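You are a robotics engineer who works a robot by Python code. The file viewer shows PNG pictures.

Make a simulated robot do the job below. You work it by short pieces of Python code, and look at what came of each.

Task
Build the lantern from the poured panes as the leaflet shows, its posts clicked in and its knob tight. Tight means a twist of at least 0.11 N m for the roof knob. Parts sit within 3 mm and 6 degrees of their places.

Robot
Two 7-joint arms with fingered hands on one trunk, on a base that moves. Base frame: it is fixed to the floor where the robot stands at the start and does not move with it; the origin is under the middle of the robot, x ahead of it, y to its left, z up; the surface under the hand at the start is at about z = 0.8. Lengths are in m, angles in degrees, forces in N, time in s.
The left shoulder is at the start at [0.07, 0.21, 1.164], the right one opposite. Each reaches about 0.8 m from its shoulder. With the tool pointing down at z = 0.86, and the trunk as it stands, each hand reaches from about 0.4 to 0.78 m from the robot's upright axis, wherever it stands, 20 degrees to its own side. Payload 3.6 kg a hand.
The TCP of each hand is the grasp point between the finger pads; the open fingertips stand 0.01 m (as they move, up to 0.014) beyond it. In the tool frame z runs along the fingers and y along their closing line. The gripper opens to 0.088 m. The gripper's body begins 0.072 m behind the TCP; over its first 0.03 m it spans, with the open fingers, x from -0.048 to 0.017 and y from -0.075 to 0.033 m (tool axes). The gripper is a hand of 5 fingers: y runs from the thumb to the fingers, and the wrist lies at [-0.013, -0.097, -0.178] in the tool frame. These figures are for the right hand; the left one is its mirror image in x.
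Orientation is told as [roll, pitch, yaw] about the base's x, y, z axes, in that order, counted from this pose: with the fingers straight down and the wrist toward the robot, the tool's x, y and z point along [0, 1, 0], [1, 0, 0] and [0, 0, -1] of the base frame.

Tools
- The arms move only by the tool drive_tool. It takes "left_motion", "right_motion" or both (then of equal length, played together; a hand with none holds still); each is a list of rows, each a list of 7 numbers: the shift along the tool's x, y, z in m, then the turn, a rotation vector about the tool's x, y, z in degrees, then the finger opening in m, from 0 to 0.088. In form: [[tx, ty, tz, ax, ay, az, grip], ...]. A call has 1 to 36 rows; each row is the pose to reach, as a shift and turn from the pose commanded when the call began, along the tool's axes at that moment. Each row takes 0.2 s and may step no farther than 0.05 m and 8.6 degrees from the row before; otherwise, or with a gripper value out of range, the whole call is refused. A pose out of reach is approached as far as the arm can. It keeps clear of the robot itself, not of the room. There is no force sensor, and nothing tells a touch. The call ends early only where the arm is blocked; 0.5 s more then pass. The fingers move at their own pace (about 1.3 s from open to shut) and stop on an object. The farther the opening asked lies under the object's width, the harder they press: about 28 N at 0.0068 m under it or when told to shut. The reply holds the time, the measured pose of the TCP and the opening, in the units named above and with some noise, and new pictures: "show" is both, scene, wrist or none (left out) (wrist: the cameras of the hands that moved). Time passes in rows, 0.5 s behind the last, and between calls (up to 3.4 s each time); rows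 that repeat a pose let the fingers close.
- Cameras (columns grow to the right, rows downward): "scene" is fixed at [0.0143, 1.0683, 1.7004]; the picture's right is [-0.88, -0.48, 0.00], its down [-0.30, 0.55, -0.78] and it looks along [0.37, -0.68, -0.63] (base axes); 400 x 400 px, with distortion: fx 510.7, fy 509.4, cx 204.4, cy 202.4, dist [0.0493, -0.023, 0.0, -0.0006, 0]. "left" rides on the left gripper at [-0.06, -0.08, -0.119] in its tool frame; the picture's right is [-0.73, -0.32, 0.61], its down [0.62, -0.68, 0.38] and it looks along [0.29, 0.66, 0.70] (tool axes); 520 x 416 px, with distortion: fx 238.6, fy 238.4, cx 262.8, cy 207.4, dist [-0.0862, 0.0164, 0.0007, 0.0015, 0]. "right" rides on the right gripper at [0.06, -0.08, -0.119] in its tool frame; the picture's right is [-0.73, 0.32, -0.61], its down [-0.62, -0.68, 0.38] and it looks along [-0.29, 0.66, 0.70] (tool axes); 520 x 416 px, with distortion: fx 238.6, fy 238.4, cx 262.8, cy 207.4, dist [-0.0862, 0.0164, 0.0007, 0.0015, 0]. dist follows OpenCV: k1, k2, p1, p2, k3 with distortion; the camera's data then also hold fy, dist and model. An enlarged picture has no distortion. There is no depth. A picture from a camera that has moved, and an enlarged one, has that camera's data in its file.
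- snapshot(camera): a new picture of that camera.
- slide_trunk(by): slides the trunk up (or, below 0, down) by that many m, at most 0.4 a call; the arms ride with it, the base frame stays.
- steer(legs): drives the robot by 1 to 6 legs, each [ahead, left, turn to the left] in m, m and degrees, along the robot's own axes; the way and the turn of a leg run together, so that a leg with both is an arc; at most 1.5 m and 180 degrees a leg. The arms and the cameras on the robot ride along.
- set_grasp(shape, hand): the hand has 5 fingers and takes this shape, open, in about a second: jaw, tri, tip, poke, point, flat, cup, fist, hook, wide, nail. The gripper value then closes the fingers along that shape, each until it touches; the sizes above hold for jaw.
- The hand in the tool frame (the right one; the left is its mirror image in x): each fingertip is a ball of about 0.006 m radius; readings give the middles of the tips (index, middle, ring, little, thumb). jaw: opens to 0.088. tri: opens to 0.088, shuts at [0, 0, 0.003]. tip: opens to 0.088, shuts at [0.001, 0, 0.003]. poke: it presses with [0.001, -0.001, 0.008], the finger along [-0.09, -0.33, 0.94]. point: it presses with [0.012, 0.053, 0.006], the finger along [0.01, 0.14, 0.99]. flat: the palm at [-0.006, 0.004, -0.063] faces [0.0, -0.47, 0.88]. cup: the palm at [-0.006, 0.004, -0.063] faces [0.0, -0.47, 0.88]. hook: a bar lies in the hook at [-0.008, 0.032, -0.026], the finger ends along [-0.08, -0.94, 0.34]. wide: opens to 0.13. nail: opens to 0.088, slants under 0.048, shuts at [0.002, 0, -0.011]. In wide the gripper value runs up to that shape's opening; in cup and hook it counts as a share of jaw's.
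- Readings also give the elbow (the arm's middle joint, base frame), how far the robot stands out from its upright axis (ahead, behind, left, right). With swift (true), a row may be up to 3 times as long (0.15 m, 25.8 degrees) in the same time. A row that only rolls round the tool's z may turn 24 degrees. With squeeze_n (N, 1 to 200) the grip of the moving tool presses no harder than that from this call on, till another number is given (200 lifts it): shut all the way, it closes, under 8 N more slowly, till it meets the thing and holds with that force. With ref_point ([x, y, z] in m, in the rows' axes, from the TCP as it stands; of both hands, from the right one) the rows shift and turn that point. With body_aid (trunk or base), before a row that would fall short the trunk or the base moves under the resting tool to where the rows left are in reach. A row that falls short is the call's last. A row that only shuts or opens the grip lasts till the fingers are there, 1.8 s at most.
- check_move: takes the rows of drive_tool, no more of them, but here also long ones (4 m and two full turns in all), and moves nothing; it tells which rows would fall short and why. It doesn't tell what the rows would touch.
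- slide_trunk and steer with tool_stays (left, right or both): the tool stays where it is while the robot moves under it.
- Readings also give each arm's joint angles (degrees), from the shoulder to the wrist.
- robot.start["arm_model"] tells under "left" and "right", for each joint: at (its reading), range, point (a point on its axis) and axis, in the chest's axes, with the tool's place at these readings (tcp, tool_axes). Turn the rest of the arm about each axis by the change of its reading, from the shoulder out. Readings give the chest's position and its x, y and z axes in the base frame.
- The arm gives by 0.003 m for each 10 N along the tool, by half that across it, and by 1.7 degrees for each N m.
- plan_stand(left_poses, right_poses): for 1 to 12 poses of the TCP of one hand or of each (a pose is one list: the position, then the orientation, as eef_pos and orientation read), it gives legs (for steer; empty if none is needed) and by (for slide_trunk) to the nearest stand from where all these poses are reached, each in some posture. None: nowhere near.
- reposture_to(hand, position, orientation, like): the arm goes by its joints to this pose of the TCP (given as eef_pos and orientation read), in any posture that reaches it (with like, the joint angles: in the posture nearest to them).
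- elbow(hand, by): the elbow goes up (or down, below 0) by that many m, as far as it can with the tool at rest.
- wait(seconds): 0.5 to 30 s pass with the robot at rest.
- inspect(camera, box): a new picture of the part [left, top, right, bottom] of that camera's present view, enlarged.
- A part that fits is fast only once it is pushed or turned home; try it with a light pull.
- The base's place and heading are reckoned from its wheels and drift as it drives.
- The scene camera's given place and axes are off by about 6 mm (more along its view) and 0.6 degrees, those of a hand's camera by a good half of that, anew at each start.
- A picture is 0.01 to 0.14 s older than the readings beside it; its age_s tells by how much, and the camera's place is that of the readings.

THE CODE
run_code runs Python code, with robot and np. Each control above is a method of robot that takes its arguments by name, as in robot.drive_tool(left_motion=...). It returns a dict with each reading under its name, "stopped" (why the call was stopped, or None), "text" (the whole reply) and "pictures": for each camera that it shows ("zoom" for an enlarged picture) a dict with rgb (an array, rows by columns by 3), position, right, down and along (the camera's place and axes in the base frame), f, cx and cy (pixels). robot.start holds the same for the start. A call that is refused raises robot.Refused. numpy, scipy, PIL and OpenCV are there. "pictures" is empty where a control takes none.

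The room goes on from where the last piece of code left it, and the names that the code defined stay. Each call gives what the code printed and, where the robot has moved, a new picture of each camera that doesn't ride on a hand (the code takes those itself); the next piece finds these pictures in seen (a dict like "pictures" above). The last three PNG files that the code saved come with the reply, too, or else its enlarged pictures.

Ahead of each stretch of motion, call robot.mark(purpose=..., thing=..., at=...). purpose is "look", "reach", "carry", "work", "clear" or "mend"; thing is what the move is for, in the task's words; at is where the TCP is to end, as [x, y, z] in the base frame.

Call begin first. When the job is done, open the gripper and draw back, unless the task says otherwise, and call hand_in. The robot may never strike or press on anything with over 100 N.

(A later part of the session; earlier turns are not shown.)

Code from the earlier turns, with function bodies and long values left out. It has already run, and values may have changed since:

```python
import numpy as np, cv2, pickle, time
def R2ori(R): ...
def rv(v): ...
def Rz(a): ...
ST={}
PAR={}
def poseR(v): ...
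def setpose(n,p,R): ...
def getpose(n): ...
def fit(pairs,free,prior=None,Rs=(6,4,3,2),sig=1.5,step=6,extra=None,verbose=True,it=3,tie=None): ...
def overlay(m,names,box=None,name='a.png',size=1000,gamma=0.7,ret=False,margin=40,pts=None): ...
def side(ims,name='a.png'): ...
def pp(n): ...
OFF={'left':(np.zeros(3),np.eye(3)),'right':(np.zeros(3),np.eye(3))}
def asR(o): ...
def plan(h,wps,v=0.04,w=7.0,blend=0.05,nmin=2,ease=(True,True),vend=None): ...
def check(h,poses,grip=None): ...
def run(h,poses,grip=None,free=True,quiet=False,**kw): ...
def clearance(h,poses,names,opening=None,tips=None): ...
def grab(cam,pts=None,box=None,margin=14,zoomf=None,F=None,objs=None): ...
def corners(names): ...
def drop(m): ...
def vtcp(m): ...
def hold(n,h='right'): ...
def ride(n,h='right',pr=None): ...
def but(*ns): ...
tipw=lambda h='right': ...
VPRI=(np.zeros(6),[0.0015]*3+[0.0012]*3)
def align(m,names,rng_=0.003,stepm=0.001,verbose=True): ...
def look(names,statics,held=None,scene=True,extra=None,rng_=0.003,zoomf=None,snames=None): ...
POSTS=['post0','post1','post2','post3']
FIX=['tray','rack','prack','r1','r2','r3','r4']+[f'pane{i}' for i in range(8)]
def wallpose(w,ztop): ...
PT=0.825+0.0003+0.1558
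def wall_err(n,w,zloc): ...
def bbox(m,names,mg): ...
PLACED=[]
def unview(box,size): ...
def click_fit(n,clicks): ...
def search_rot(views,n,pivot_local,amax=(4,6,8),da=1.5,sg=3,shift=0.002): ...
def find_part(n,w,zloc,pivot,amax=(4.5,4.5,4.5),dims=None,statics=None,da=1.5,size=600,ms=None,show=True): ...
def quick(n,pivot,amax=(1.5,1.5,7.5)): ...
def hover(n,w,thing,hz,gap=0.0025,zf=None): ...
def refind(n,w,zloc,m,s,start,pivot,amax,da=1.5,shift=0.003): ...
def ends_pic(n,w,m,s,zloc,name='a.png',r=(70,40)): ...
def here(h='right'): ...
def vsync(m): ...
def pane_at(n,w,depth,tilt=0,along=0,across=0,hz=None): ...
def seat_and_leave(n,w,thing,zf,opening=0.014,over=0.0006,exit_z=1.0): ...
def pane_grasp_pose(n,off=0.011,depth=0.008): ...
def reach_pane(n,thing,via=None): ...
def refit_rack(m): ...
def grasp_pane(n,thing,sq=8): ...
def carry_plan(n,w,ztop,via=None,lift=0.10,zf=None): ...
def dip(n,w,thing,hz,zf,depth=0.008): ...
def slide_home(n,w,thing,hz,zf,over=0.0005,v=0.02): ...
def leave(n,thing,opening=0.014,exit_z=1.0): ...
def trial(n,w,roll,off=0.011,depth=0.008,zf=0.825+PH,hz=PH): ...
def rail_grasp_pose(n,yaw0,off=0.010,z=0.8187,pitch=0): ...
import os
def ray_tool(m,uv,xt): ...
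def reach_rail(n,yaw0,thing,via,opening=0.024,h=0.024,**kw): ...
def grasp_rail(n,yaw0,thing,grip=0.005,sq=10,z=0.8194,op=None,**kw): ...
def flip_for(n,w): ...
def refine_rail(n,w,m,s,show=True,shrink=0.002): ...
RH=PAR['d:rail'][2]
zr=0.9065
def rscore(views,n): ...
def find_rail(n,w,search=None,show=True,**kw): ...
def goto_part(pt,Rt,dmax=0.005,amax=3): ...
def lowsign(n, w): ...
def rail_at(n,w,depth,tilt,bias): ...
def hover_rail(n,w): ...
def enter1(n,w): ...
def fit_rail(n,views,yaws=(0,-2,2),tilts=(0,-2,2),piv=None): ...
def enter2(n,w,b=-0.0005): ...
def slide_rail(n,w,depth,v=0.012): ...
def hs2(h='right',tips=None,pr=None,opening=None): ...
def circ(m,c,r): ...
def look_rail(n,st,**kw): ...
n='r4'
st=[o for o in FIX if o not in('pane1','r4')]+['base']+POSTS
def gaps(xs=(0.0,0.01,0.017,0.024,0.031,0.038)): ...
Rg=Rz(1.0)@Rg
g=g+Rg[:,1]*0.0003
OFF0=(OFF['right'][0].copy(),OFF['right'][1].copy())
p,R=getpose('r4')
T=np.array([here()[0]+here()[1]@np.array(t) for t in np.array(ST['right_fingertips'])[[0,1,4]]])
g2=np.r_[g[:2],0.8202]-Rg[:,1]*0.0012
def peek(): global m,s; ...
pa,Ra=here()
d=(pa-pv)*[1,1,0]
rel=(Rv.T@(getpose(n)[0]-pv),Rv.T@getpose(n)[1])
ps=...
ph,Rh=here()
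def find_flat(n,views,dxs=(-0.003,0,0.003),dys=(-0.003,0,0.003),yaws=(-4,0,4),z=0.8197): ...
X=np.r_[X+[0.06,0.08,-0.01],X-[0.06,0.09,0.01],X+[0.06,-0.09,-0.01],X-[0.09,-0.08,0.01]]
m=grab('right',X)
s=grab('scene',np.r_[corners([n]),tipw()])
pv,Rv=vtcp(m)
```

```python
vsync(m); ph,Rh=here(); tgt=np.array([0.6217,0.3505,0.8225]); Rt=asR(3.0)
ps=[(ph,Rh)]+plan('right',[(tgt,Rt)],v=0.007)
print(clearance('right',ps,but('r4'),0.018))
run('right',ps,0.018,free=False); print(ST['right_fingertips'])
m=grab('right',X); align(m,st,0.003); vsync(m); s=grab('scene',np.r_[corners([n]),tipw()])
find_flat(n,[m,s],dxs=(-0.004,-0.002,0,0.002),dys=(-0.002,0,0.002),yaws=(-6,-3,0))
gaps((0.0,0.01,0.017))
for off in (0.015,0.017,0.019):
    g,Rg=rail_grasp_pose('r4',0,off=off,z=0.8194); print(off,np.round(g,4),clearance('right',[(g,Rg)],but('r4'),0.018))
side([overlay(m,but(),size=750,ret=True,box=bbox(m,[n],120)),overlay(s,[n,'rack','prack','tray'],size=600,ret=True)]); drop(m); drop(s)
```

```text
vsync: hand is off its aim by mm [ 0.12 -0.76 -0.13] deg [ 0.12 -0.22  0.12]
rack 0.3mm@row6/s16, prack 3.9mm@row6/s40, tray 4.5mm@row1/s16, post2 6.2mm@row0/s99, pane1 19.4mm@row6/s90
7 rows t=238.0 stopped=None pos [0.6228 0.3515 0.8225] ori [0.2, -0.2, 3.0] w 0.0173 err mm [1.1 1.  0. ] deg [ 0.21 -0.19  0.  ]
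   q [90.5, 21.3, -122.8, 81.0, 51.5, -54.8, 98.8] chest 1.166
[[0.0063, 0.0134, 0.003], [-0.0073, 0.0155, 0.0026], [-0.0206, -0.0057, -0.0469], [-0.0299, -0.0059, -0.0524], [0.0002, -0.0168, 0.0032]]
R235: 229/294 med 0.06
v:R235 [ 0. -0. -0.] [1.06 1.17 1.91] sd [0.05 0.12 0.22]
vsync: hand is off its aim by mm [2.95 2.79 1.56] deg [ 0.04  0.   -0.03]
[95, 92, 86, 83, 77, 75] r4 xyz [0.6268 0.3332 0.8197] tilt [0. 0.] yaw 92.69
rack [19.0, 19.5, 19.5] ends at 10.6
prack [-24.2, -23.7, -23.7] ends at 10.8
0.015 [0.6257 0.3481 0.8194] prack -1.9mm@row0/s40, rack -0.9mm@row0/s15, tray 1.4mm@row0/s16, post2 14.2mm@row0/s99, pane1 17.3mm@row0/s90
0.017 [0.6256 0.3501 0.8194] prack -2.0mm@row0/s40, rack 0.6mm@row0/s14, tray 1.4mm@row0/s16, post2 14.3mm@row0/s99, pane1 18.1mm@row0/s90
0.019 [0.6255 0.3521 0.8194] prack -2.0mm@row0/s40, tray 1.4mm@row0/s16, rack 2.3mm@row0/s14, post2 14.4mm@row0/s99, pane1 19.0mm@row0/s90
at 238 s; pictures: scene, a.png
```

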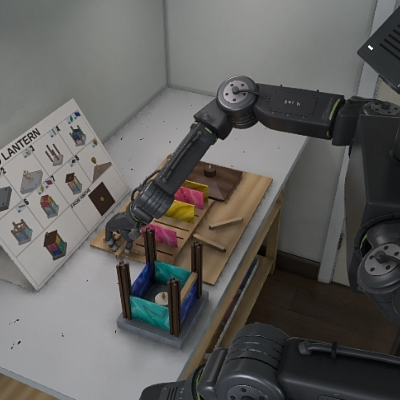

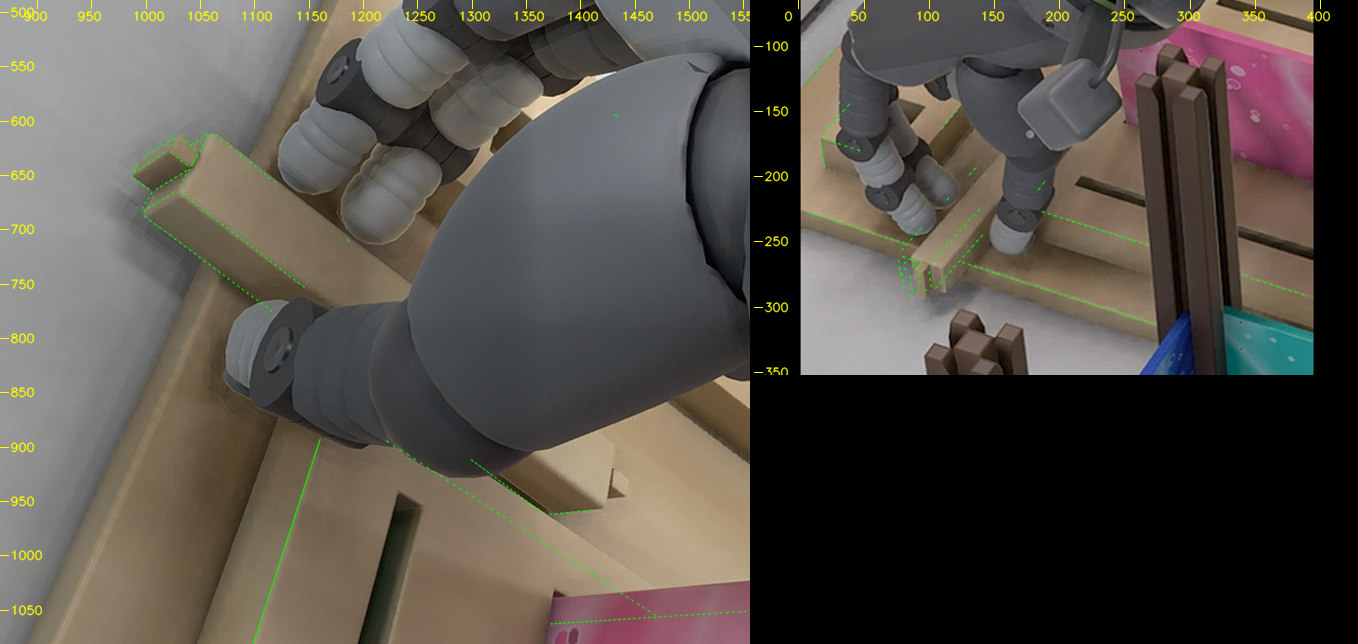

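```python
st=[o for o in FIX if o!='r4']+['base']+POSTS+PLACED
X=np.r_[corners([n,'pane1','prack']),corners(['post2','base'])]
m=grab('right',X); k='v:'+m['id']; PAR[k][3:]=[-0.0008,-0.0008,-0.0006]
align(m,st,0.003); vsync(m); print(here()[0])
setpose(n,np.array([0.6225,0.3325,0.8197]),Rz(92))
find_flat(n,[m,s],dxs=(-0.002,0,0.002),dys=(-0.002,0,0.002),yaws=(-3,0,3))
gaps((0.0,0.01))
for off in (0.015,0.017,0.019):
    g,Rg=rail_grasp_pose('r4',0,off=off,z=0.8194); print(off,np.round(g,4),clearance('right',[(g,Rg)],but('r4'),0.018))
side([overlay(m,but(),size=900,ret=True),overlay(s,[n,'rack','prack','tray'],size=500,ret=True)]); drop(m); drop(s)
```

```text
R237: 424/545 med 0.12
v:R237 [-0.  -0.1 -0. ] [0.8  0.31 0.62] sd [0.05 0.06 0.07]
vsync: hand is off its aim by mm [-0.25 -0.86 -1.29] deg [-0.  -0.1  0. ]
[0.6244 0.3524 0.8228]
[102, 97, 97, 91, 89, 83] r4 xyz [0.6242 0.3325 0.8197] tilt [0. 0.] yaw 95.15
rack [16.3, 16.4] ends at 11.8
prack [-26.8, -26.7] ends at 10.2
0.015 [0.6225 0.3474 0.8194] rack -3.7mm@row0/s15, prack 0.7mm@row0/s40, tray 1.4mm@row0/s16, post2 8.0mm@row0/s99, pane1 16.1mm@row0/s90
0.017 [0.6223 0.3494 0.8194] rack -1.7mm@row0/s14, prack 0.6mm@row0/s40, tray 1.4mm@row0/s16, post2 8.0mm@row0/s99, pane1 16.8mm@row0/s90
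0.019 [0.6221 0.3514 0.8194] rack 0.2mm@row0/s14, prack 0.8mm@row0/s40, tray 1.4mm@row0/s16, post2 8.0mm@row0/s99, pane1 17.7mm@row0/s90
at 238 s; pictures: a.png
```

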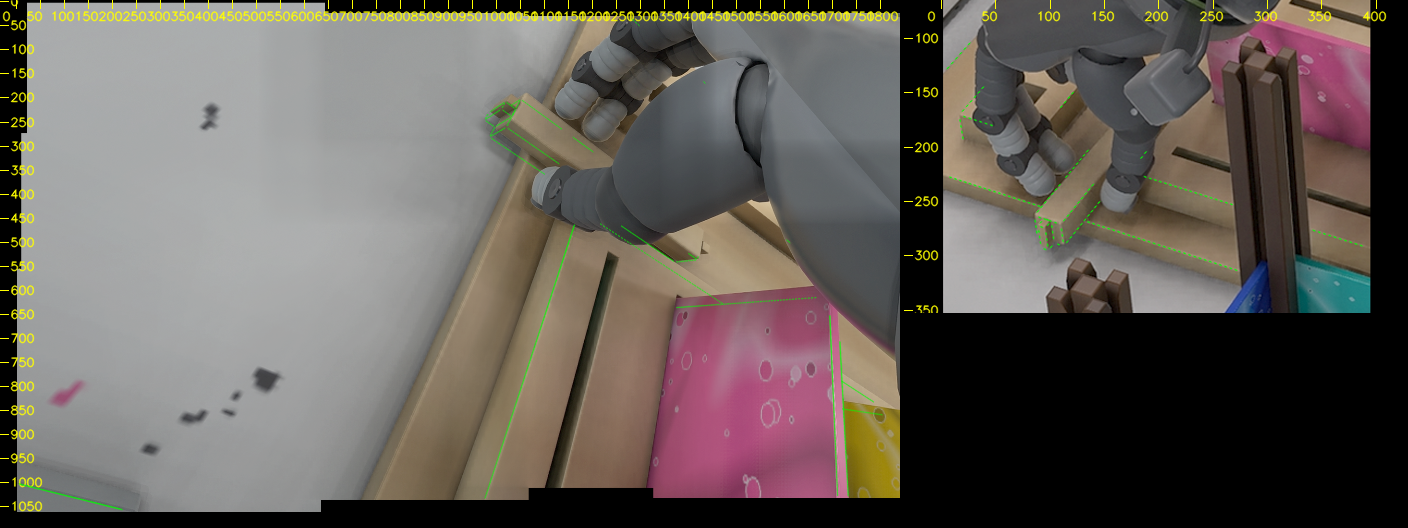

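```python
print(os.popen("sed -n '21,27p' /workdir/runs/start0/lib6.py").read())
def realign(m,st,axes=((1,0,0),),vals=np.arange(-0.006,0.0061,0.0015)):
    k='v:'+m['id']; v0=PAR[k].copy(); res=[]
    for a in axes:
        for t in vals:
            PAR[k]=v0.copy(); PAR[k][3:]+=np.array(a)*t
            fit([(m,o) for o in st],{k:range(6)},{k:VPRI},Rs=(5,3,2),verbose=False,it=2); res.append((sum(rscore([m],o) for o in st),PAR[k].copy()))
    res.sort(key=lambda a:-a[0]); PAR[k]=res[0][1]; print([(int(a[0]),np.round(a[1][3:]*1000,1).tolist()) for a in res[:5]])
realign(m,st); vsync(m); print(here()[0])
setpose(n,np.array([0.6235,0.3325,0.8197]),Rz(93))
find_flat(n,[m,s],dxs=(-0.002,0,0.002),dys=(-0.002,0,0.002),yaws=(-3,0,3))
gaps((0.0,0.01))
for off in (0.015,0.017,0.019):
    g,Rg=rail_grasp_pose('r4',0,off=off,z=0.8194); print(off,np.round(g,4),clearance('right',[(g,Rg)],but('r4'),0.018))
side([overlay(m,but(),size=900,ret=True,box=(850,100,1800,1000)),overlay(s,[n,'rack','prack','tray'],size=500,ret=True)]); drop(m); drop(s)
```

```text
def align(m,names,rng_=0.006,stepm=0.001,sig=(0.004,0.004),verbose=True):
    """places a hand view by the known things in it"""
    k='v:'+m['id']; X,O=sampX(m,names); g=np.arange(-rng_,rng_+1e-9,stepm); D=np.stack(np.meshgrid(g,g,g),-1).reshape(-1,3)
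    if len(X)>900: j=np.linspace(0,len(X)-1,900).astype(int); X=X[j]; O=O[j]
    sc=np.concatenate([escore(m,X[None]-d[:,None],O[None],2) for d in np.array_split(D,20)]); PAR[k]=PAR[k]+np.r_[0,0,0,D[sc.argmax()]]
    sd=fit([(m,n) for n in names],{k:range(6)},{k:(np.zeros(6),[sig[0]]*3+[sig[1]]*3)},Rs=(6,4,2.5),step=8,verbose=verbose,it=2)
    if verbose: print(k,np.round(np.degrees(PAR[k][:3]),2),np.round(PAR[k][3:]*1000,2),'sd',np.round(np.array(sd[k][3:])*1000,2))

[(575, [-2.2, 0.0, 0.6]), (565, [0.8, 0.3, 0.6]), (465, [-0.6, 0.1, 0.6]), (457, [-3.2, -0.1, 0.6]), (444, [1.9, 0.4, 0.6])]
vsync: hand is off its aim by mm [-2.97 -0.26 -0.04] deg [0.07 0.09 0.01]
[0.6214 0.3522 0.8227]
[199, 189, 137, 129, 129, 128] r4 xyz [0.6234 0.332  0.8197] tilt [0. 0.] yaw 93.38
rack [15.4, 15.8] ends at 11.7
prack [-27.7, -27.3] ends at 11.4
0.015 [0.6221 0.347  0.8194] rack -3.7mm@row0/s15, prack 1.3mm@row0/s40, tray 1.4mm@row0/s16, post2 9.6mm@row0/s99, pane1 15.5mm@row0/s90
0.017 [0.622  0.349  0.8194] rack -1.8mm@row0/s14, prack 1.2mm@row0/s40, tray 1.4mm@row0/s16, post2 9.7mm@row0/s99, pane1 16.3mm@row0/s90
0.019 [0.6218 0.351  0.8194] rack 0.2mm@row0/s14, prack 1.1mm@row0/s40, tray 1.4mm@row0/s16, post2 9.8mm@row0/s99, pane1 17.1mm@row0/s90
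at 238 s; pictures: a.png
```

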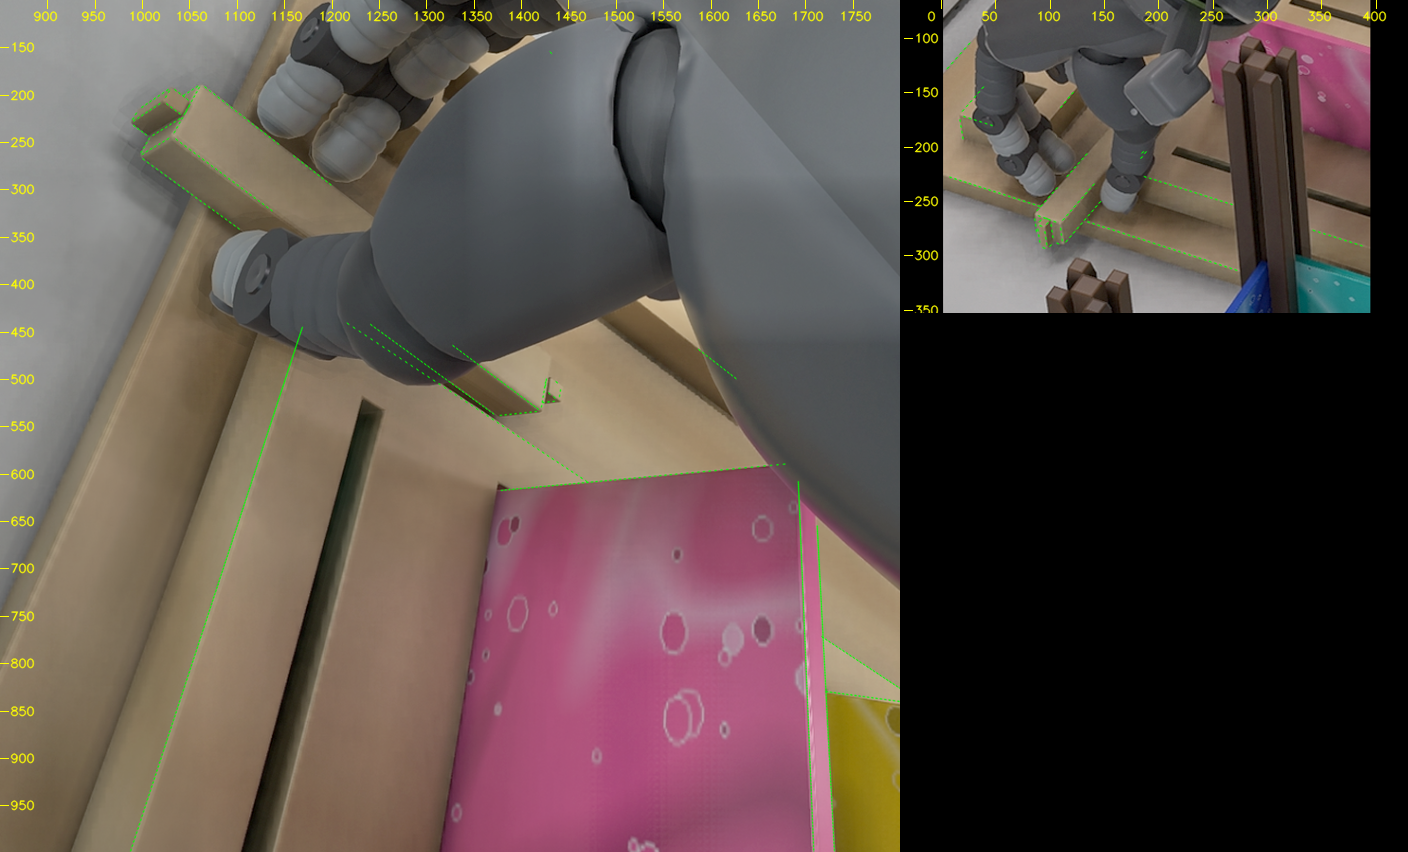

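```python
g,Rg=rail_grasp_pose('r4',0,off=0.018,z=0.8192); Rg=Rg@rv([0,np.radians(1.5),0]); print(np.round(R2ori(Rg),1),clearance('right',[(g,Rg)],but('r4'),0.018))
robot.mark(purpose='reach',thing='rail',at=[float(x) for x in g])
ps=[(g+[0,0.0005,0.001],Rg),(g,Rg),(g,Rg),(g,Rg)]
run('right',ps,[0.018,0.018,0.018,0.005],free=False,squeeze_n=10); print(ST['right_fingertips'])
FIX.remove('r4')
m=grab('right',X); k='v:'+m['id']; PAR[k][3:]=[-0.001,-0.0005,-0.0003]; align(m,st,0.002); realign(m,st,vals=np.arange(-0.003,0.0031,0.0015)); vsync(m)
s=grab('scene',np.r_[corners([n]),tipw()]); m2=grab('right',corners([n]),zoomf=6,margin=14); PAR['v:'+m2['id']]=PAR[k].copy()
for v in(m2,s): v['caps']=[(c,r-0.002) for c,r in v['caps']]
fit_rail(n,[m2,s],yaws=(0,-2,2,4,-4),tilts=(0,)); print(pp(n)); hold(n)
side([overlay(m2,[n,'rack','prack','pane1'],size=750,ret=True,box=bbox(m2,[n],80)),overlay(s,[n,'rack','prack'],size=600,ret=True)]); drop(m); drop(s); drop(m2)
```

```text
[1.5 0.  3.4] rack -0.9mm@row0/s14, prack 1.0mm@row0/s39, tray 1.2mm@row0/s16, post2 9.6mm@row0/s99, pane1 14.8mm@row0/s90
4 rows t=239.9 stopped=None pos [0.6223 0.349  0.8208] ori [1.5, -0.1, 3.1] w 0.0087 err mm [ 0.4 -1.   1.6] deg [ 0.01 -0.1  -0.28]
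   q [90.0, 22.5, -122.6, 81.5, 50.3, -53.3, 99.4] chest 1.166
[[0.0077, 0.0103, 0.0032], [-0.0075, 0.0097, 0.0032], [-0.0212, -0.0056, -0.0503], [-0.0302, -0.0057, -0.0552], [0.0007, -0.0093, 0.002]]
R238: 512/632 med 0.25
v:R238 [-0.04 -0.05 -0.02] [-2.29  0.91  0.89] sd [0.04 0.05 0.06]
[(541, [1.0, 0.2, 0.4]), (522, [-2.3, 0.9, 0.9]), (487, [-0.8, 0.1, 0.4]), (386, [-3.0, 0.8, 0.9]), (366, [-4.8, 0.6, 0.9])]
vsync: hand is off its aim by mm [ 2.53 -1.18  0.74] deg [-0.09 -0.1  -0.18]
scores [122, 119, 117, 117, 116, 115]
R240: 125/512 med 0.65  S239: 51/80 med 0.59
r4 xyz [0.624  0.3321 0.8211] tilt [2.09 0.42] yaw 95.66
r4 in hand: mm [-16.62  -1.4   -1.53] tilt/turn deg [ 0.87 -0.26 92.45]
at 240 s; pictures: scene, a.png
```

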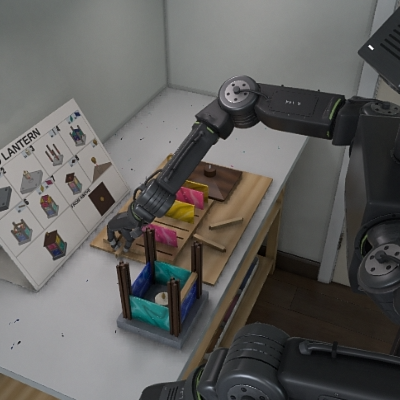

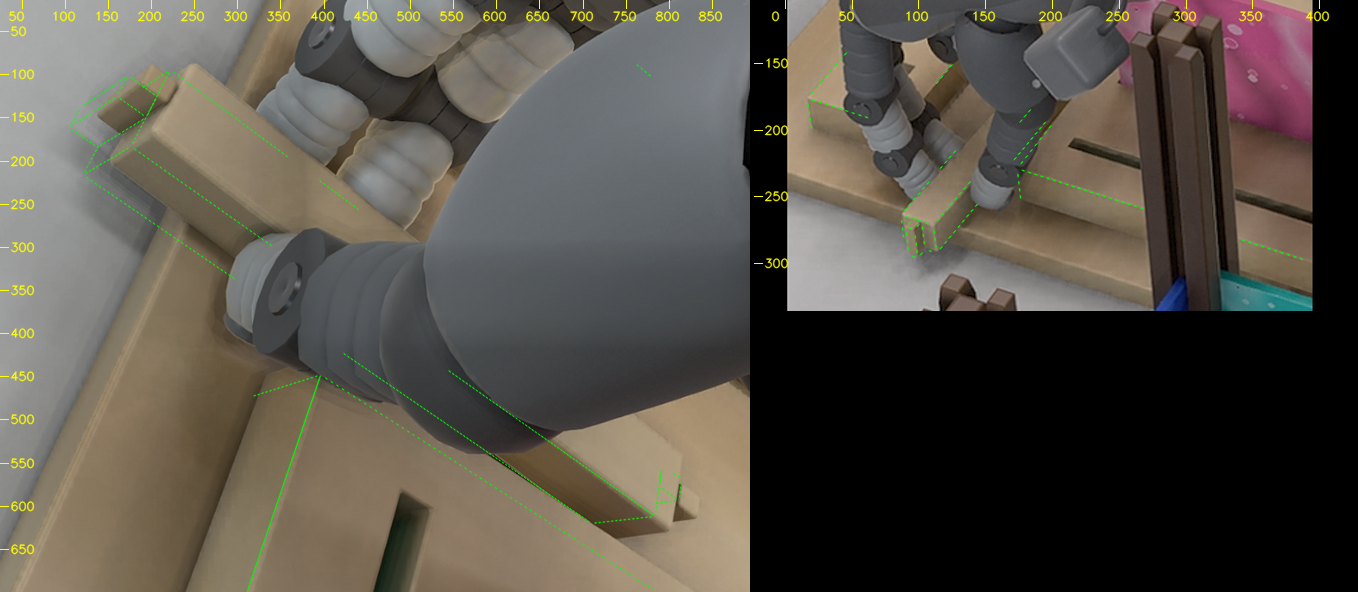

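```python
PAR[k][3:]=[-0.0023,0.0009,0.0009]; fit([(m,o) for o in st],{k:range(6)},{k:VPRI},Rs=(3,2),it=2); vsync(m); PAR['v:'+m2['id']]=PAR[k].copy()
setpose(n,np.array([0.6234,0.332,0.8197]),Rz(94)); fit_rail(n,[m2,s],yaws=(0,-2,2,4,-4),tilts=(0,)); print(pp(n)); hold(n)
flip_for('r4','far')
p0,Rh=here()
ps,pt=carry_plan('r4','far',PT+0.012+RH,via=[(np.array([0.59,0.385,1.015]),None,0.05)],lift=0.11,zf=zr); print(np.round([p for p,_ in ps],3))
overlay(m2,[n,'rack','prack','pane1'],size=750,box=bbox(m2,[n],80)); drop(m2); drop(m)
```

```text
R238: 519/633 med 0.26
vsync: hand is off its aim by mm [-3.29  0.66  0.53] deg [-0.02  0.02 -0.01]
scores [212, 209, 209, 208, 201, 186]
R240: 253/541 med 0.44  S239: 63/87 med 0.51
r4 xyz [0.6227 0.3319 0.8208] tilt [2.28 0.72] yaw 93.62
r4 in hand: mm [-17.66   0.59  -0.73] tilt/turn deg [ 1.27 -0.21 90.42]
r4 in hand: mm [-17.66   0.59  -0.73] tilt/turn deg [  0.21   1.26 -89.57]
13 [-0.9381 -0.6722  5.5295] every row is in reach
hand: rack 2.1mm@row0/s16, post2 8.9mm@row1/s99, tray 8.9mm@row0/s42, prack 9.4mm@row0/s40, pane1 18.2mm@row0/s68
down: pane2 3.7mm@row5/s42, post0 8.8mm@row5/s70, post2 16.4mm@row5/s88, pane3 26.1mm@row5/s29, post1 39.1mm@row5/s96
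part: post0 12.1mm@row10, post2 12.1mm@row10, pane1 18.3mm@row0, rack 39.7mm@row0, prack 46.4mm@row0
[[0.621 0.349 0.827]
 [0.621 0.349 0.845]
 [0.621 0.349 0.874]
 [0.62  0.351 0.912]
 [0.614 0.358 0.949]
 [0.601 0.372 0.983]
 [0.581 0.393 1.007]
 [0.554 0.418 1.015]
 [0.527 0.443 1.015]
 [0.506 0.462 1.015]
 [0.491 0.475 1.015]
 [0.484 0.481 1.008]
 [0.484 0.482 1.004]]
at 240 s; pictures: scene, a.png
```

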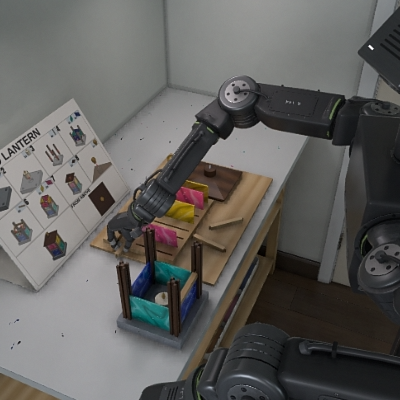

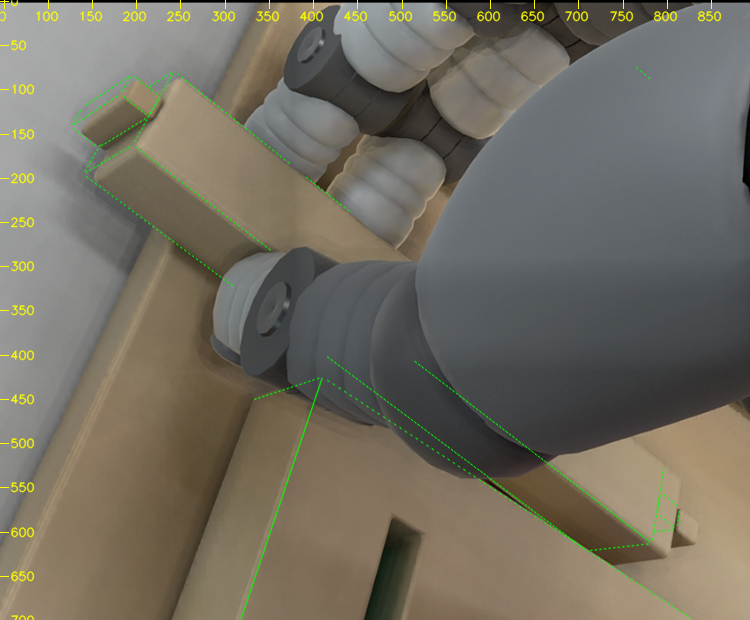

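```python
def fit_rail(n,views,yaws=(0,-2,2),tilts=(0,-2,2),piv=None):
    p,R=getpose(n); sx=np.sign(R[:,0]@here()[1][:,0]); pv=p+R@np.array([sx*0.045,0,-0.005]); res=[]
    def tr(Rs):
        try: fit([(v,n) for v in views],{'o:'+n:range(6)},Rs=Rs,step=5,sig=1.0,it=2,verbose=False)
        except Exception as e: return
        res.append((rscore(views,n),PAR['o:'+n].copy()))
    def best():
        res.sort(key=lambda a:-a[0]); PAR['o:'+n]=res[0][1].copy(); return getpose(n)
    for az in yaws:
        for ay in tilts:
            Q=rv(R@np.radians([0,ay,az])); setpose(n,pv+Q@(p-pv),Q@R); tr((7,4,2))
    p,R=best()
    for dx in (-0.002,-0.001,0.001,0.002):
        for ay in (0,-1.5,1.5):
            Q=rv(R@np.radians([0,ay,0])); setpose(n,p+R[:,0]*dx,Q@R); tr((7,4,2))
    p,R=best(); pv=p+R@[0,0,-0.005]
    for ax in (-2.5,0,2.5):
        for dy,dz in ((0,0),(0.0006,0),(-0.0006,0),(0,0.0007),(0,-0.0007)):
            Q=rv(R@np.radians([ax,0,0])); setpose(n,pv+Q@(p-pv)+R@[0,dy,dz],Q@R); tr((5,3,2))
    best(); print('scores',[int(a[0]) for a in res[:6]])
    return fit([(v,n) for v in views],{'o:'+n:range(6)},Rs=(2,1.5),step=4,sig=1.0,it=2)
robot.mark(purpose='carry',thing='rail',at=[float(pt[0]),float(pt[1]),float(zr)])
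run('right',ps,free=False); ride('r4'); print(ST['right_fingertips'])
m2,s=find_rail('r4','far',search=(4.5,4.5,4.5))
```

```text
13 rows t=243.2 stopped=None pos [0.4856 0.4804 1.0034] ori [-0.8, -0.2, 5.3] w 0.0086 err mm [ 1.4 -1.3 -0.1] deg [ 0.09  0.48 -0.23]
   q [116.5, 3.1, -117.0, 93.8, 77.9, -72.0, 105.7] chest 1.164
[[0.0077, 0.0103, 0.0032], [-0.007, 0.0119, 0.0034], [-0.0209, -0.0033, -0.0548], [-0.0306, -0.004, -0.0589], [0.0007, -0.0093, 0.002]]
R241: 2246/2639 med 0.43
v:R241 [-0.13  0.07  0.  ] [-2.09 -1.16  0.18] sd [0.02 0.02 0.04]
vsync: hand is off its aim by mm [ 1.07 -1.72 -1.  ] deg [-0.03  0.46 -0.28]
search (array([ 0.002, -0.001, -0.001]), np.float64(-3.0), np.float64(0.0), np.float64(3.0))
scores [317, 316, 316, 316, 315, 315]
R243: 317/482 med 0.29  S242: 56/88 med 0.55
r4 xyz [0.49   0.4614 1.0026] tilt [-0.37  3.46] yaw -80.73
r4 in hand: mm [-18.96   3.03   0.21] tilt/turn deg [ -2.07   3.62 -85.92]
ends (along,across,over tops) mm [ 3.26 -0.3  10.27] [3.09 5.38 9.94]  lean out of plane 3.48 deg
at 243 s; pictures: scene, a.png
```

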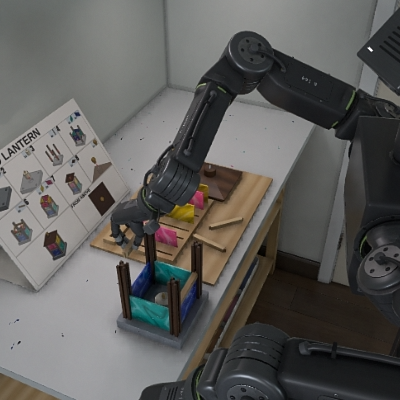

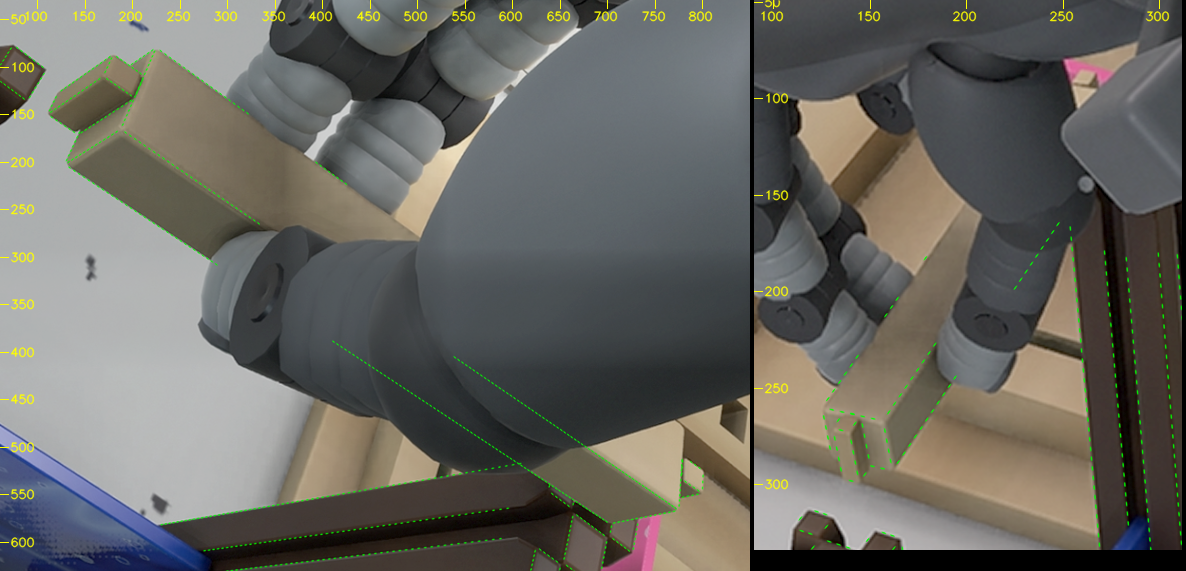

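```python
hover_rail('r4','far'); m2,s=find_rail('r4','far')
```

```text
3 rows t=244.3 stopped=None pos [0.4844 0.4829 0.9968] ori [-4.0, -4.2, 2.3] w 0.0086 err mm [1.5 0.2 0.5] deg [ 0.38 -0.26  0.17]
   q [116.5, -1.6, -118.6, 92.0, 76.8, -76.4, 109.7] chest 1.164
R244: 2434/2794 med 0.41
v:R244 [ 0.01  0.14 -0.06] [-1.58 -1.07  0.32] sd [0.02 0.02 0.04]
vsync: hand is off its aim by mm [ 0.66  0.43 -0.38] deg [ 0.24 -0.22  0.09]
scores [316, 316, 315, 315, 315, 315]
R246: 316/490 med 0.33  S245: 70/87 med 0.47
r4 xyz [0.487  0.4645 0.9974] tilt [-3.01 -1.14] yaw -83.81
r4 in hand: mm [-18.86   2.87   0.03] tilt/turn deg [ -1.47   3.34 -85.8 ]
ends (along,across,over tops) mm [0.51 0.53 2.25] [0.37 0.9  7.58]  lean out of plane -0.82 deg
at 244 s; pictures: scene, a.png
```

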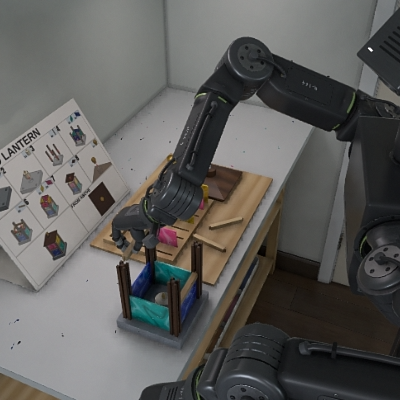

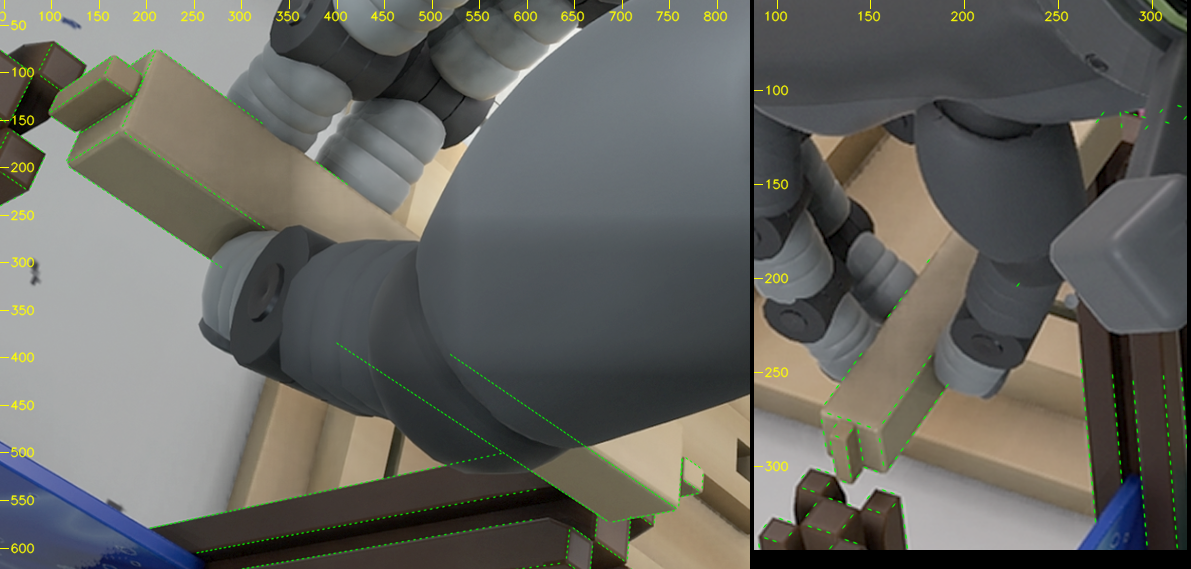

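```python
def enter(n,w,b1=0.0009,b2=-0.0004):
    ps=[rail_at(n,w,-0.0035,3.5,b1),rail_at(n,w,-0.0008,3.5,b1),rail_at(n,w,0.0,3.5,b1*0.7),rail_at(n,w,0.0005,3.5,b2),rail_at(n,w,0.002,2,b2),rail_at(n,w,0.0045,0.7,b2),rail_at(n,w,0.008,0,0)]
    c=check('right',ps); assert c.startswith('every'),c
    run('right',ps,free=False); ride(n)
enter('r4','far'); m2,s=find_rail('r4','far',search=(3,6,3))
```

```text
7 rows t=246.0 stopped=None pos [0.4822 0.4823 0.9849] ori [-1.3, -3.0, 2.1] w 0.0082 err mm [-0.9 -0.7  0.8] deg [-0.22  0.12  0.28]
   q [117.0, -1.2, -121.1, 93.7, 76.8, -71.8, 113.1] chest 1.165
R247: 2381/2715 med 0.45
v:R247 [-0.04  0.06 -0.  ] [-0.65 -1.16 -0.18] sd [0.02 0.02 0.04]
vsync: hand is off its aim by mm [-1.1  -0.07  0.14] deg [-0.34  0.15  0.24]
search (array([ 0.002, -0.001, -0.001]), np.float64(1.5), np.float64(-6.0), np.float64(-1.5))
scores [265, 263, 263, 262, 262, 262]
R249: 267/404 med 0.37  S248: 55/69 med 0.67
r4 xyz [0.4851 0.465  0.9866] tilt [-4.14 -2.02] yaw -84.32
r4 in hand: mm [-18.1    2.59  -1.84] tilt/turn deg [ -3.06  -1.22 -86.24]
ends (along,across,over tops) mm [ 0.12 -0.74 -9.59] [-0.16 -1.3  -2.18]  lean out of plane -1.58 deg
at 246 s; pictures: scene, a.png
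```

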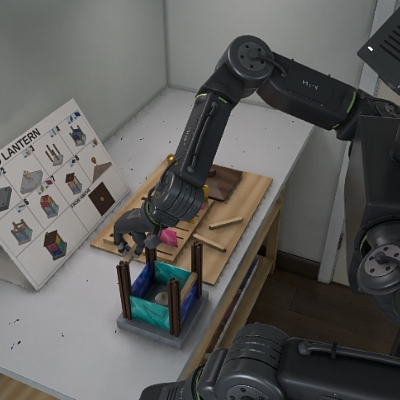

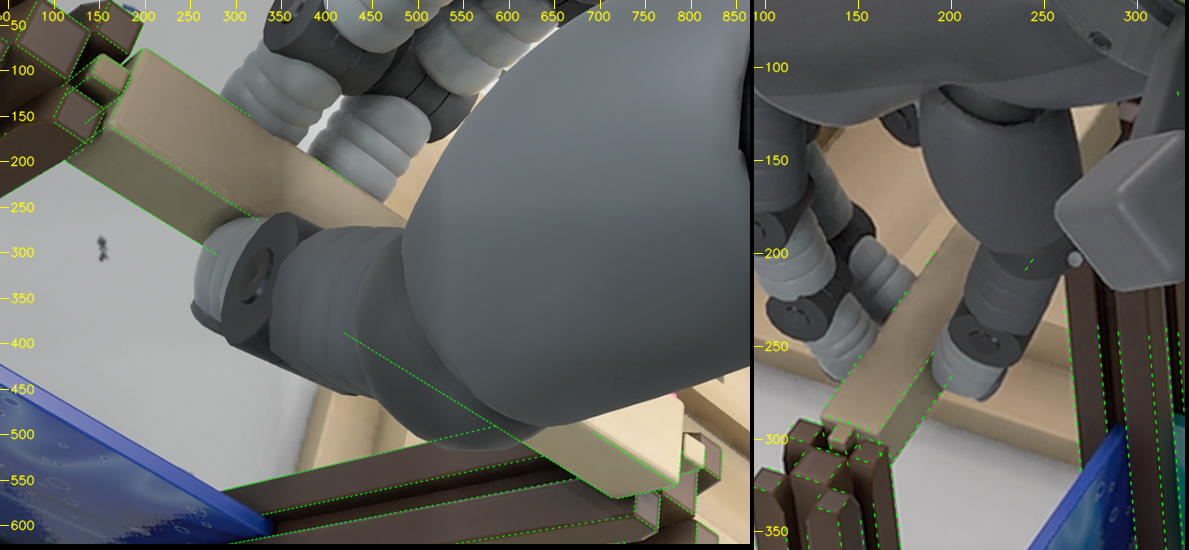

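```python
ps=[rail_at('r4','far',0.0062,4,0),rail_at('r4','far',0.008,2.5,0),rail_at('r4','far',0.011,1,0),rail_at('r4','far',0.015,0,0)]
print(check('right',ps)[:25],clearance('right',ps,but('r4')))
run('right',ps,free=False); ride('r4'); m2,s=find_rail('r4','far',search=(3,6,3))
```

```text
every row is in reach
rig post0 13.4mm@row2/s29, post2 35.2mm@row3/s61, pane2 71.7mm@row3/s42, pane3 78.6mm@row3/s29, post1 84.9mm@row3/s5
4 rows t=247.3 stopped=None pos [0.4853 0.4825 0.978 ] ori [3.1, -1.3, 2.0] w 0.0082 err mm [2.1 0.2 1.5] deg [ 0.32 -0.2  -0.18]
   q [115.6, 1.8, -120.8, 95.8, 74.2, -68.4, 115.8] chest 1.165
R250: 2112/2547 med 0.52
v:R250 [0.1  0.11 0.09] [-0.94 -0.74 -0.62] sd [0.03 0.02 0.04]
vsync: hand is off its aim by mm [ 0.39 -0.22 -0.14] deg [ 0.16 -0.16 -0.16]
search (array([ 0.   ,  0.   , -0.001]), np.float64(0.0), np.float64(3.0), np.float64(0.0))
scores [261, 260, 260, 259, 258, 258]
R252: 252/450 med 0.25  S251: 33/67 med 0.45
r4 xyz [0.4874 0.4636 0.9755] tilt [2.69 2.25] yaw -84.32
r4 in hand: mm [-18.65   3.09   0.02] tilt/turn deg [ -2.71   2.61 -86.43]
ends (along,across,over tops) mm [  0.24   0.69 -14.55] [  0.11   0.15 -19.53]  lean out of plane 1.96 deg
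at 247 s; pictures: scene, a.png
```

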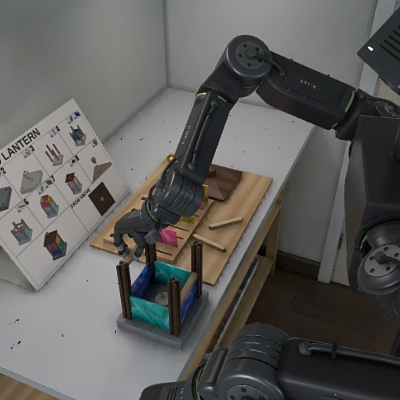

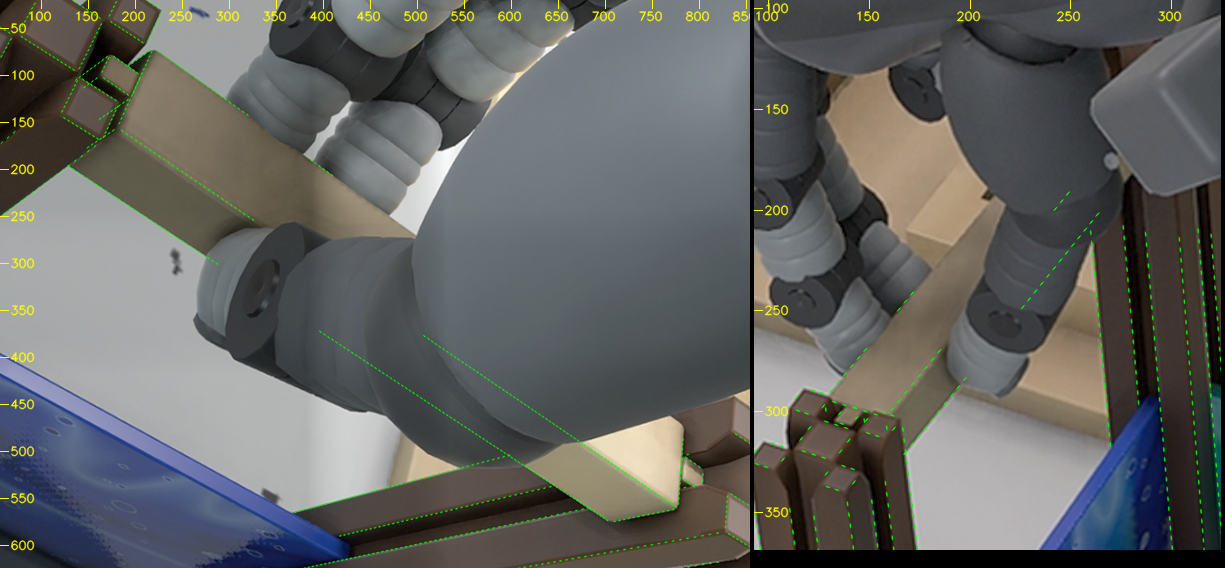

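```python
def soften(n,w,k=0.5):
    # the lean about the rail's own axis is measured coarsely: take only a part of it
    p,R=getpose(n); Rw=wallpose(w,PT)[1]; a=np.arcsin((Rw.T@R)[1,2])*np.sign(R[:,0]@Rw[:,0]); pv=p+R@[0,0,-0.006]
    Q=rv(R[:,0]*a*k); setpose(n,pv+Q@(p-pv),Q@R); hold(n); wall_err(n,w,-RH)
soften('r4','far')
slide_rail('r4','far',0.05); m2,s=find_rail('r4','far',tilts=(0,-3,3,6,-6),yaws=(0,))
```

```text
r4 in hand: mm [-18.66   2.99   0.02] tilt/turn deg [ -1.93   1.87 -86.44]
ends (along,across,over tops) mm [  0.24   0.79 -14.56] [  0.11   0.25 -19.53]  lean out of plane 0.98 deg
post0 13.0mm@row2/s28, post2 21.0mm@row6/s60, pane2 38.5mm@row6/s42, pane3 48.0mm@row6/s29, post1 65.5mm@row6/s96
7 rows t=249.1 stopped=None pos [0.4823 0.4818 0.9442] ori [0.1, -2.6, 2.6] w 0.0082 err mm [-0.4 -0.9  1.7] deg [-0.01 -0.17  0.2 ]
   q [112.1, -1.3, -123.3, 93.9, 71.1, -69.3, 117.2] chest 1.165
R253: 2596/3055 med 0.42
v:R253 [0.04 0.05 0.06] [-0.31 -0.06 -1.35] sd [0.02 0.01 0.03]
vsync: hand is off its aim by mm [-0.02 -0.44  0.26] deg [-0.14 -0.09  0.17]
scores [182, 182, 181, 181, 180, 179]
R255: 198/333 med 0.23  S254: 25/40 med 0.24
r4 xyz [0.4846 0.4683 0.9447] tilt [-2.99 -0.33] yaw -86.46
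r4 in hand: mm [-14.06   1.38  -1.86] tilt/turn deg [ -4.15  -0.47 -88.93]
ends (along,across,over tops) mm [ -3.55   0.63 -50.44] [ -3.78  -3.49 -45.3 ]  lean out of plane -0.02 deg
at 249 s; pictures: scene, a.png
```

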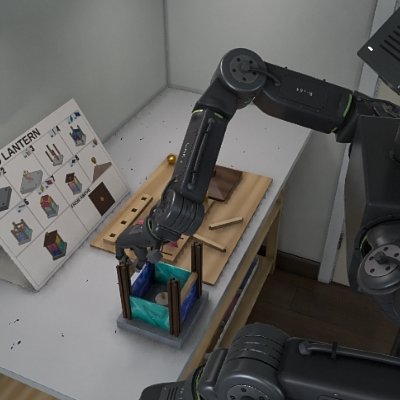

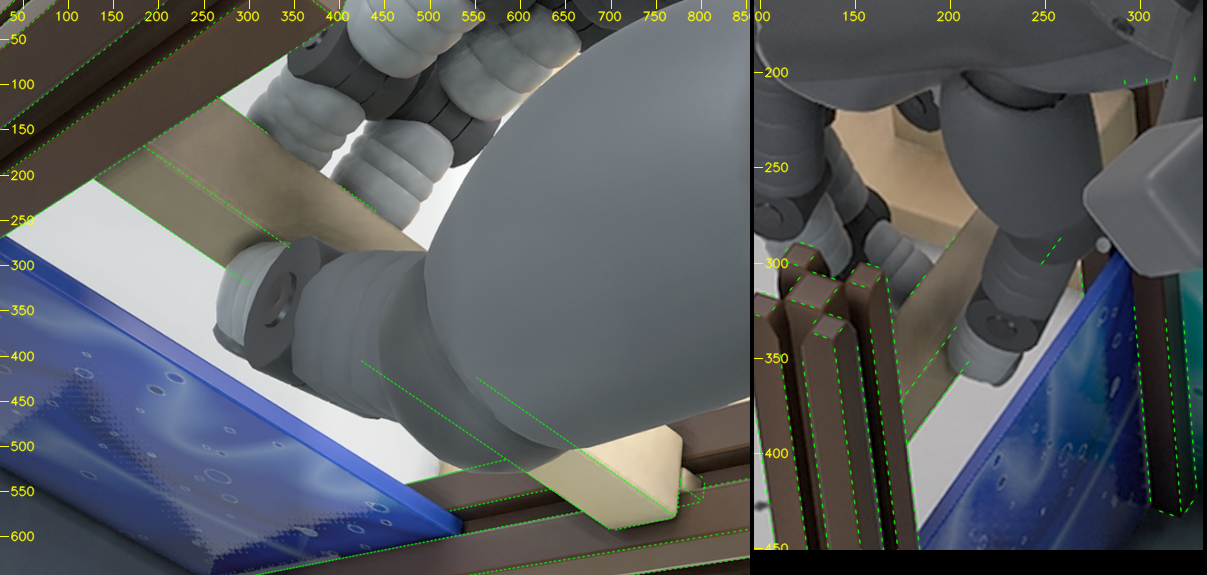

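```python
def fit_in(n,w,views,zs=(-0.002,0,0.002),tilts=(-4,-2,0,2,4)):
    p,R=getpose(n); c,Rw=wallpose(w,p[2]); F=np.eye(3) if R[:,0]@Rw[:,0]>0 else Rz(180); res=[]
    def ex(P):
        v=P['o:'+n]; Q=Rw.T@poseR(v)@F; d=(v[:3]+poseR(v)@[0,0,-0.006]-c)@Rw
        return np.array([d[0]/0.00015,d[1]/0.00015,Q[1,0]/0.002,Q[1,2]/0.005])
    for dz in zs:
        for t in tilts:
            setpose(n,c+[0,0,dz],rv(Rw[:,1]*np.radians(t))@Rw@F)
            fit([(v,n) for v in views],{'o:'+n:range(6)},Rs=(7,4,2),step=5,sig=1.0,it=2,verbose=False,extra=ex); res.append((rscore(views,n),PAR['o:'+n].copy()))
    res.sort(key=lambda a:-a[0]); PAR['o:'+n]=res[0][1]; print([int(a[0]) for a in res[:5]],pp(n)); hold(n); wall_err(n,w,-RH)
def find_in(n,w,show=True):
    st=['base']+POSTS+FIX+PLACED
    m,s=look([n,'base']+POSTS,st,n,snames=[n]+POSTS); m2=grab('right',corners([n]),zoomf=6,margin=14)
    for v in(m2,s): v['caps']=[(c,r-0.002) for c,r in v['caps']]
    k='v:'+m2['id']; PAR[k]=PAR['v:'+m['id']].copy()
    fit([(m2,o) for o in st],{k:range(6)},{k:(PAR[k].copy(),[0.002]*3+[0.0005]*3)},Rs=(4,2),verbose=False,it=2)
    fit_in(n,w,[m2,s])
    if show: side([overlay(m2,[n]+POSTS,size=750,ret=True,box=bbox(m2,[n],50)),overlay(s,[n]+POSTS,size=550,ret=True,box=bbox(s,[n],35))])
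    drop(m); drop(m2); drop(s); return m2,s
fit_in('r4','far',[m2,s],zs=(-0.004,-0.002,0,0.002))
side([overlay(m2,['r4']+POSTS,size=750,ret=True,box=bbox(m2,['r4'],50)),overlay(s,['r4']+POSTS,size=550,ret=True,box=bbox(s,['r4'],35))]); drop(m2); drop(s)
```

```text
[166, 166, 106, 98, 81] r4 xyz [0.4862 0.4639 0.9429] tilt [0.4  0.78] yaw -84.29
r4 in hand: mm [-18.52   2.71  -0.06] tilt/turn deg [ -2.11   2.97 -86.85]
ends (along,across,over tops) mm [  0.18  -0.22 -49.22] [  0.18  -0.64 -50.03]  lean out of plane 0.73 deg
at 249 s; pictures: a.png
```

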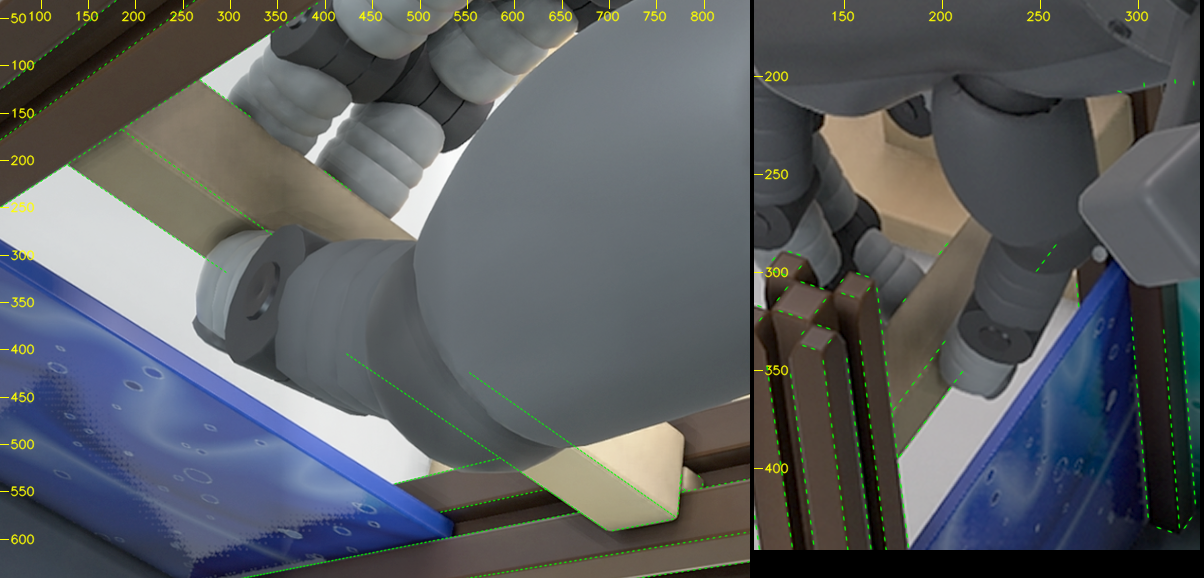

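```python
slide_rail('r4','far',PT-(zr-RH)+0.0005); m2,s=find_in('r4','far'); print('seat error mm',(PAR['o:r4'][2]-zr)*1000)
```

```text
pane2 4.3mm@row6/s29, post0 8.6mm@row6/s71, post2 16.6mm@row6/s87, pane3 25.4mm@row6/s29, post1 32.1mm@row6/s96
7 rows t=250.8 stopped=None pos [0.4841 0.4827 0.9076] ori [-0.2, -3.3, 2.6] w 0.0083 err mm [1.2 0.1 2. ] deg [ 0.26 -0.01 -0.22]
   q [106.0, -1.7, -123.3, 92.4, 65.2, -71.0, 119.1] chest 1.162
R256: 2557/3090 med 0.42
v:R256 [ 0.05  0.11 -0.04] [ 0.37 -0.52 -0.49] sd [0.02 0.01 0.02]
vsync: hand is off its aim by mm [-0.16  0.38  0.44] deg [ 0.15  0.1  -0.26]
[184, 170, 130, 97, 83] r4 xyz [0.4866 0.4643 0.9066] tilt [-0.13  0.26] yaw -84.02
r4 in hand: mm [-18.81   3.03  -0.21] tilt/turn deg [ -2.45   2.9  -86.55]
ends (along,across,over tops) mm [ -0.06   0.   -86.07] [ -0.06   0.07 -85.9 ]  lean out of plane 0.27 deg
seat error mm 0.053159816619574585
at 251 s; pictures: scene, a.png
```

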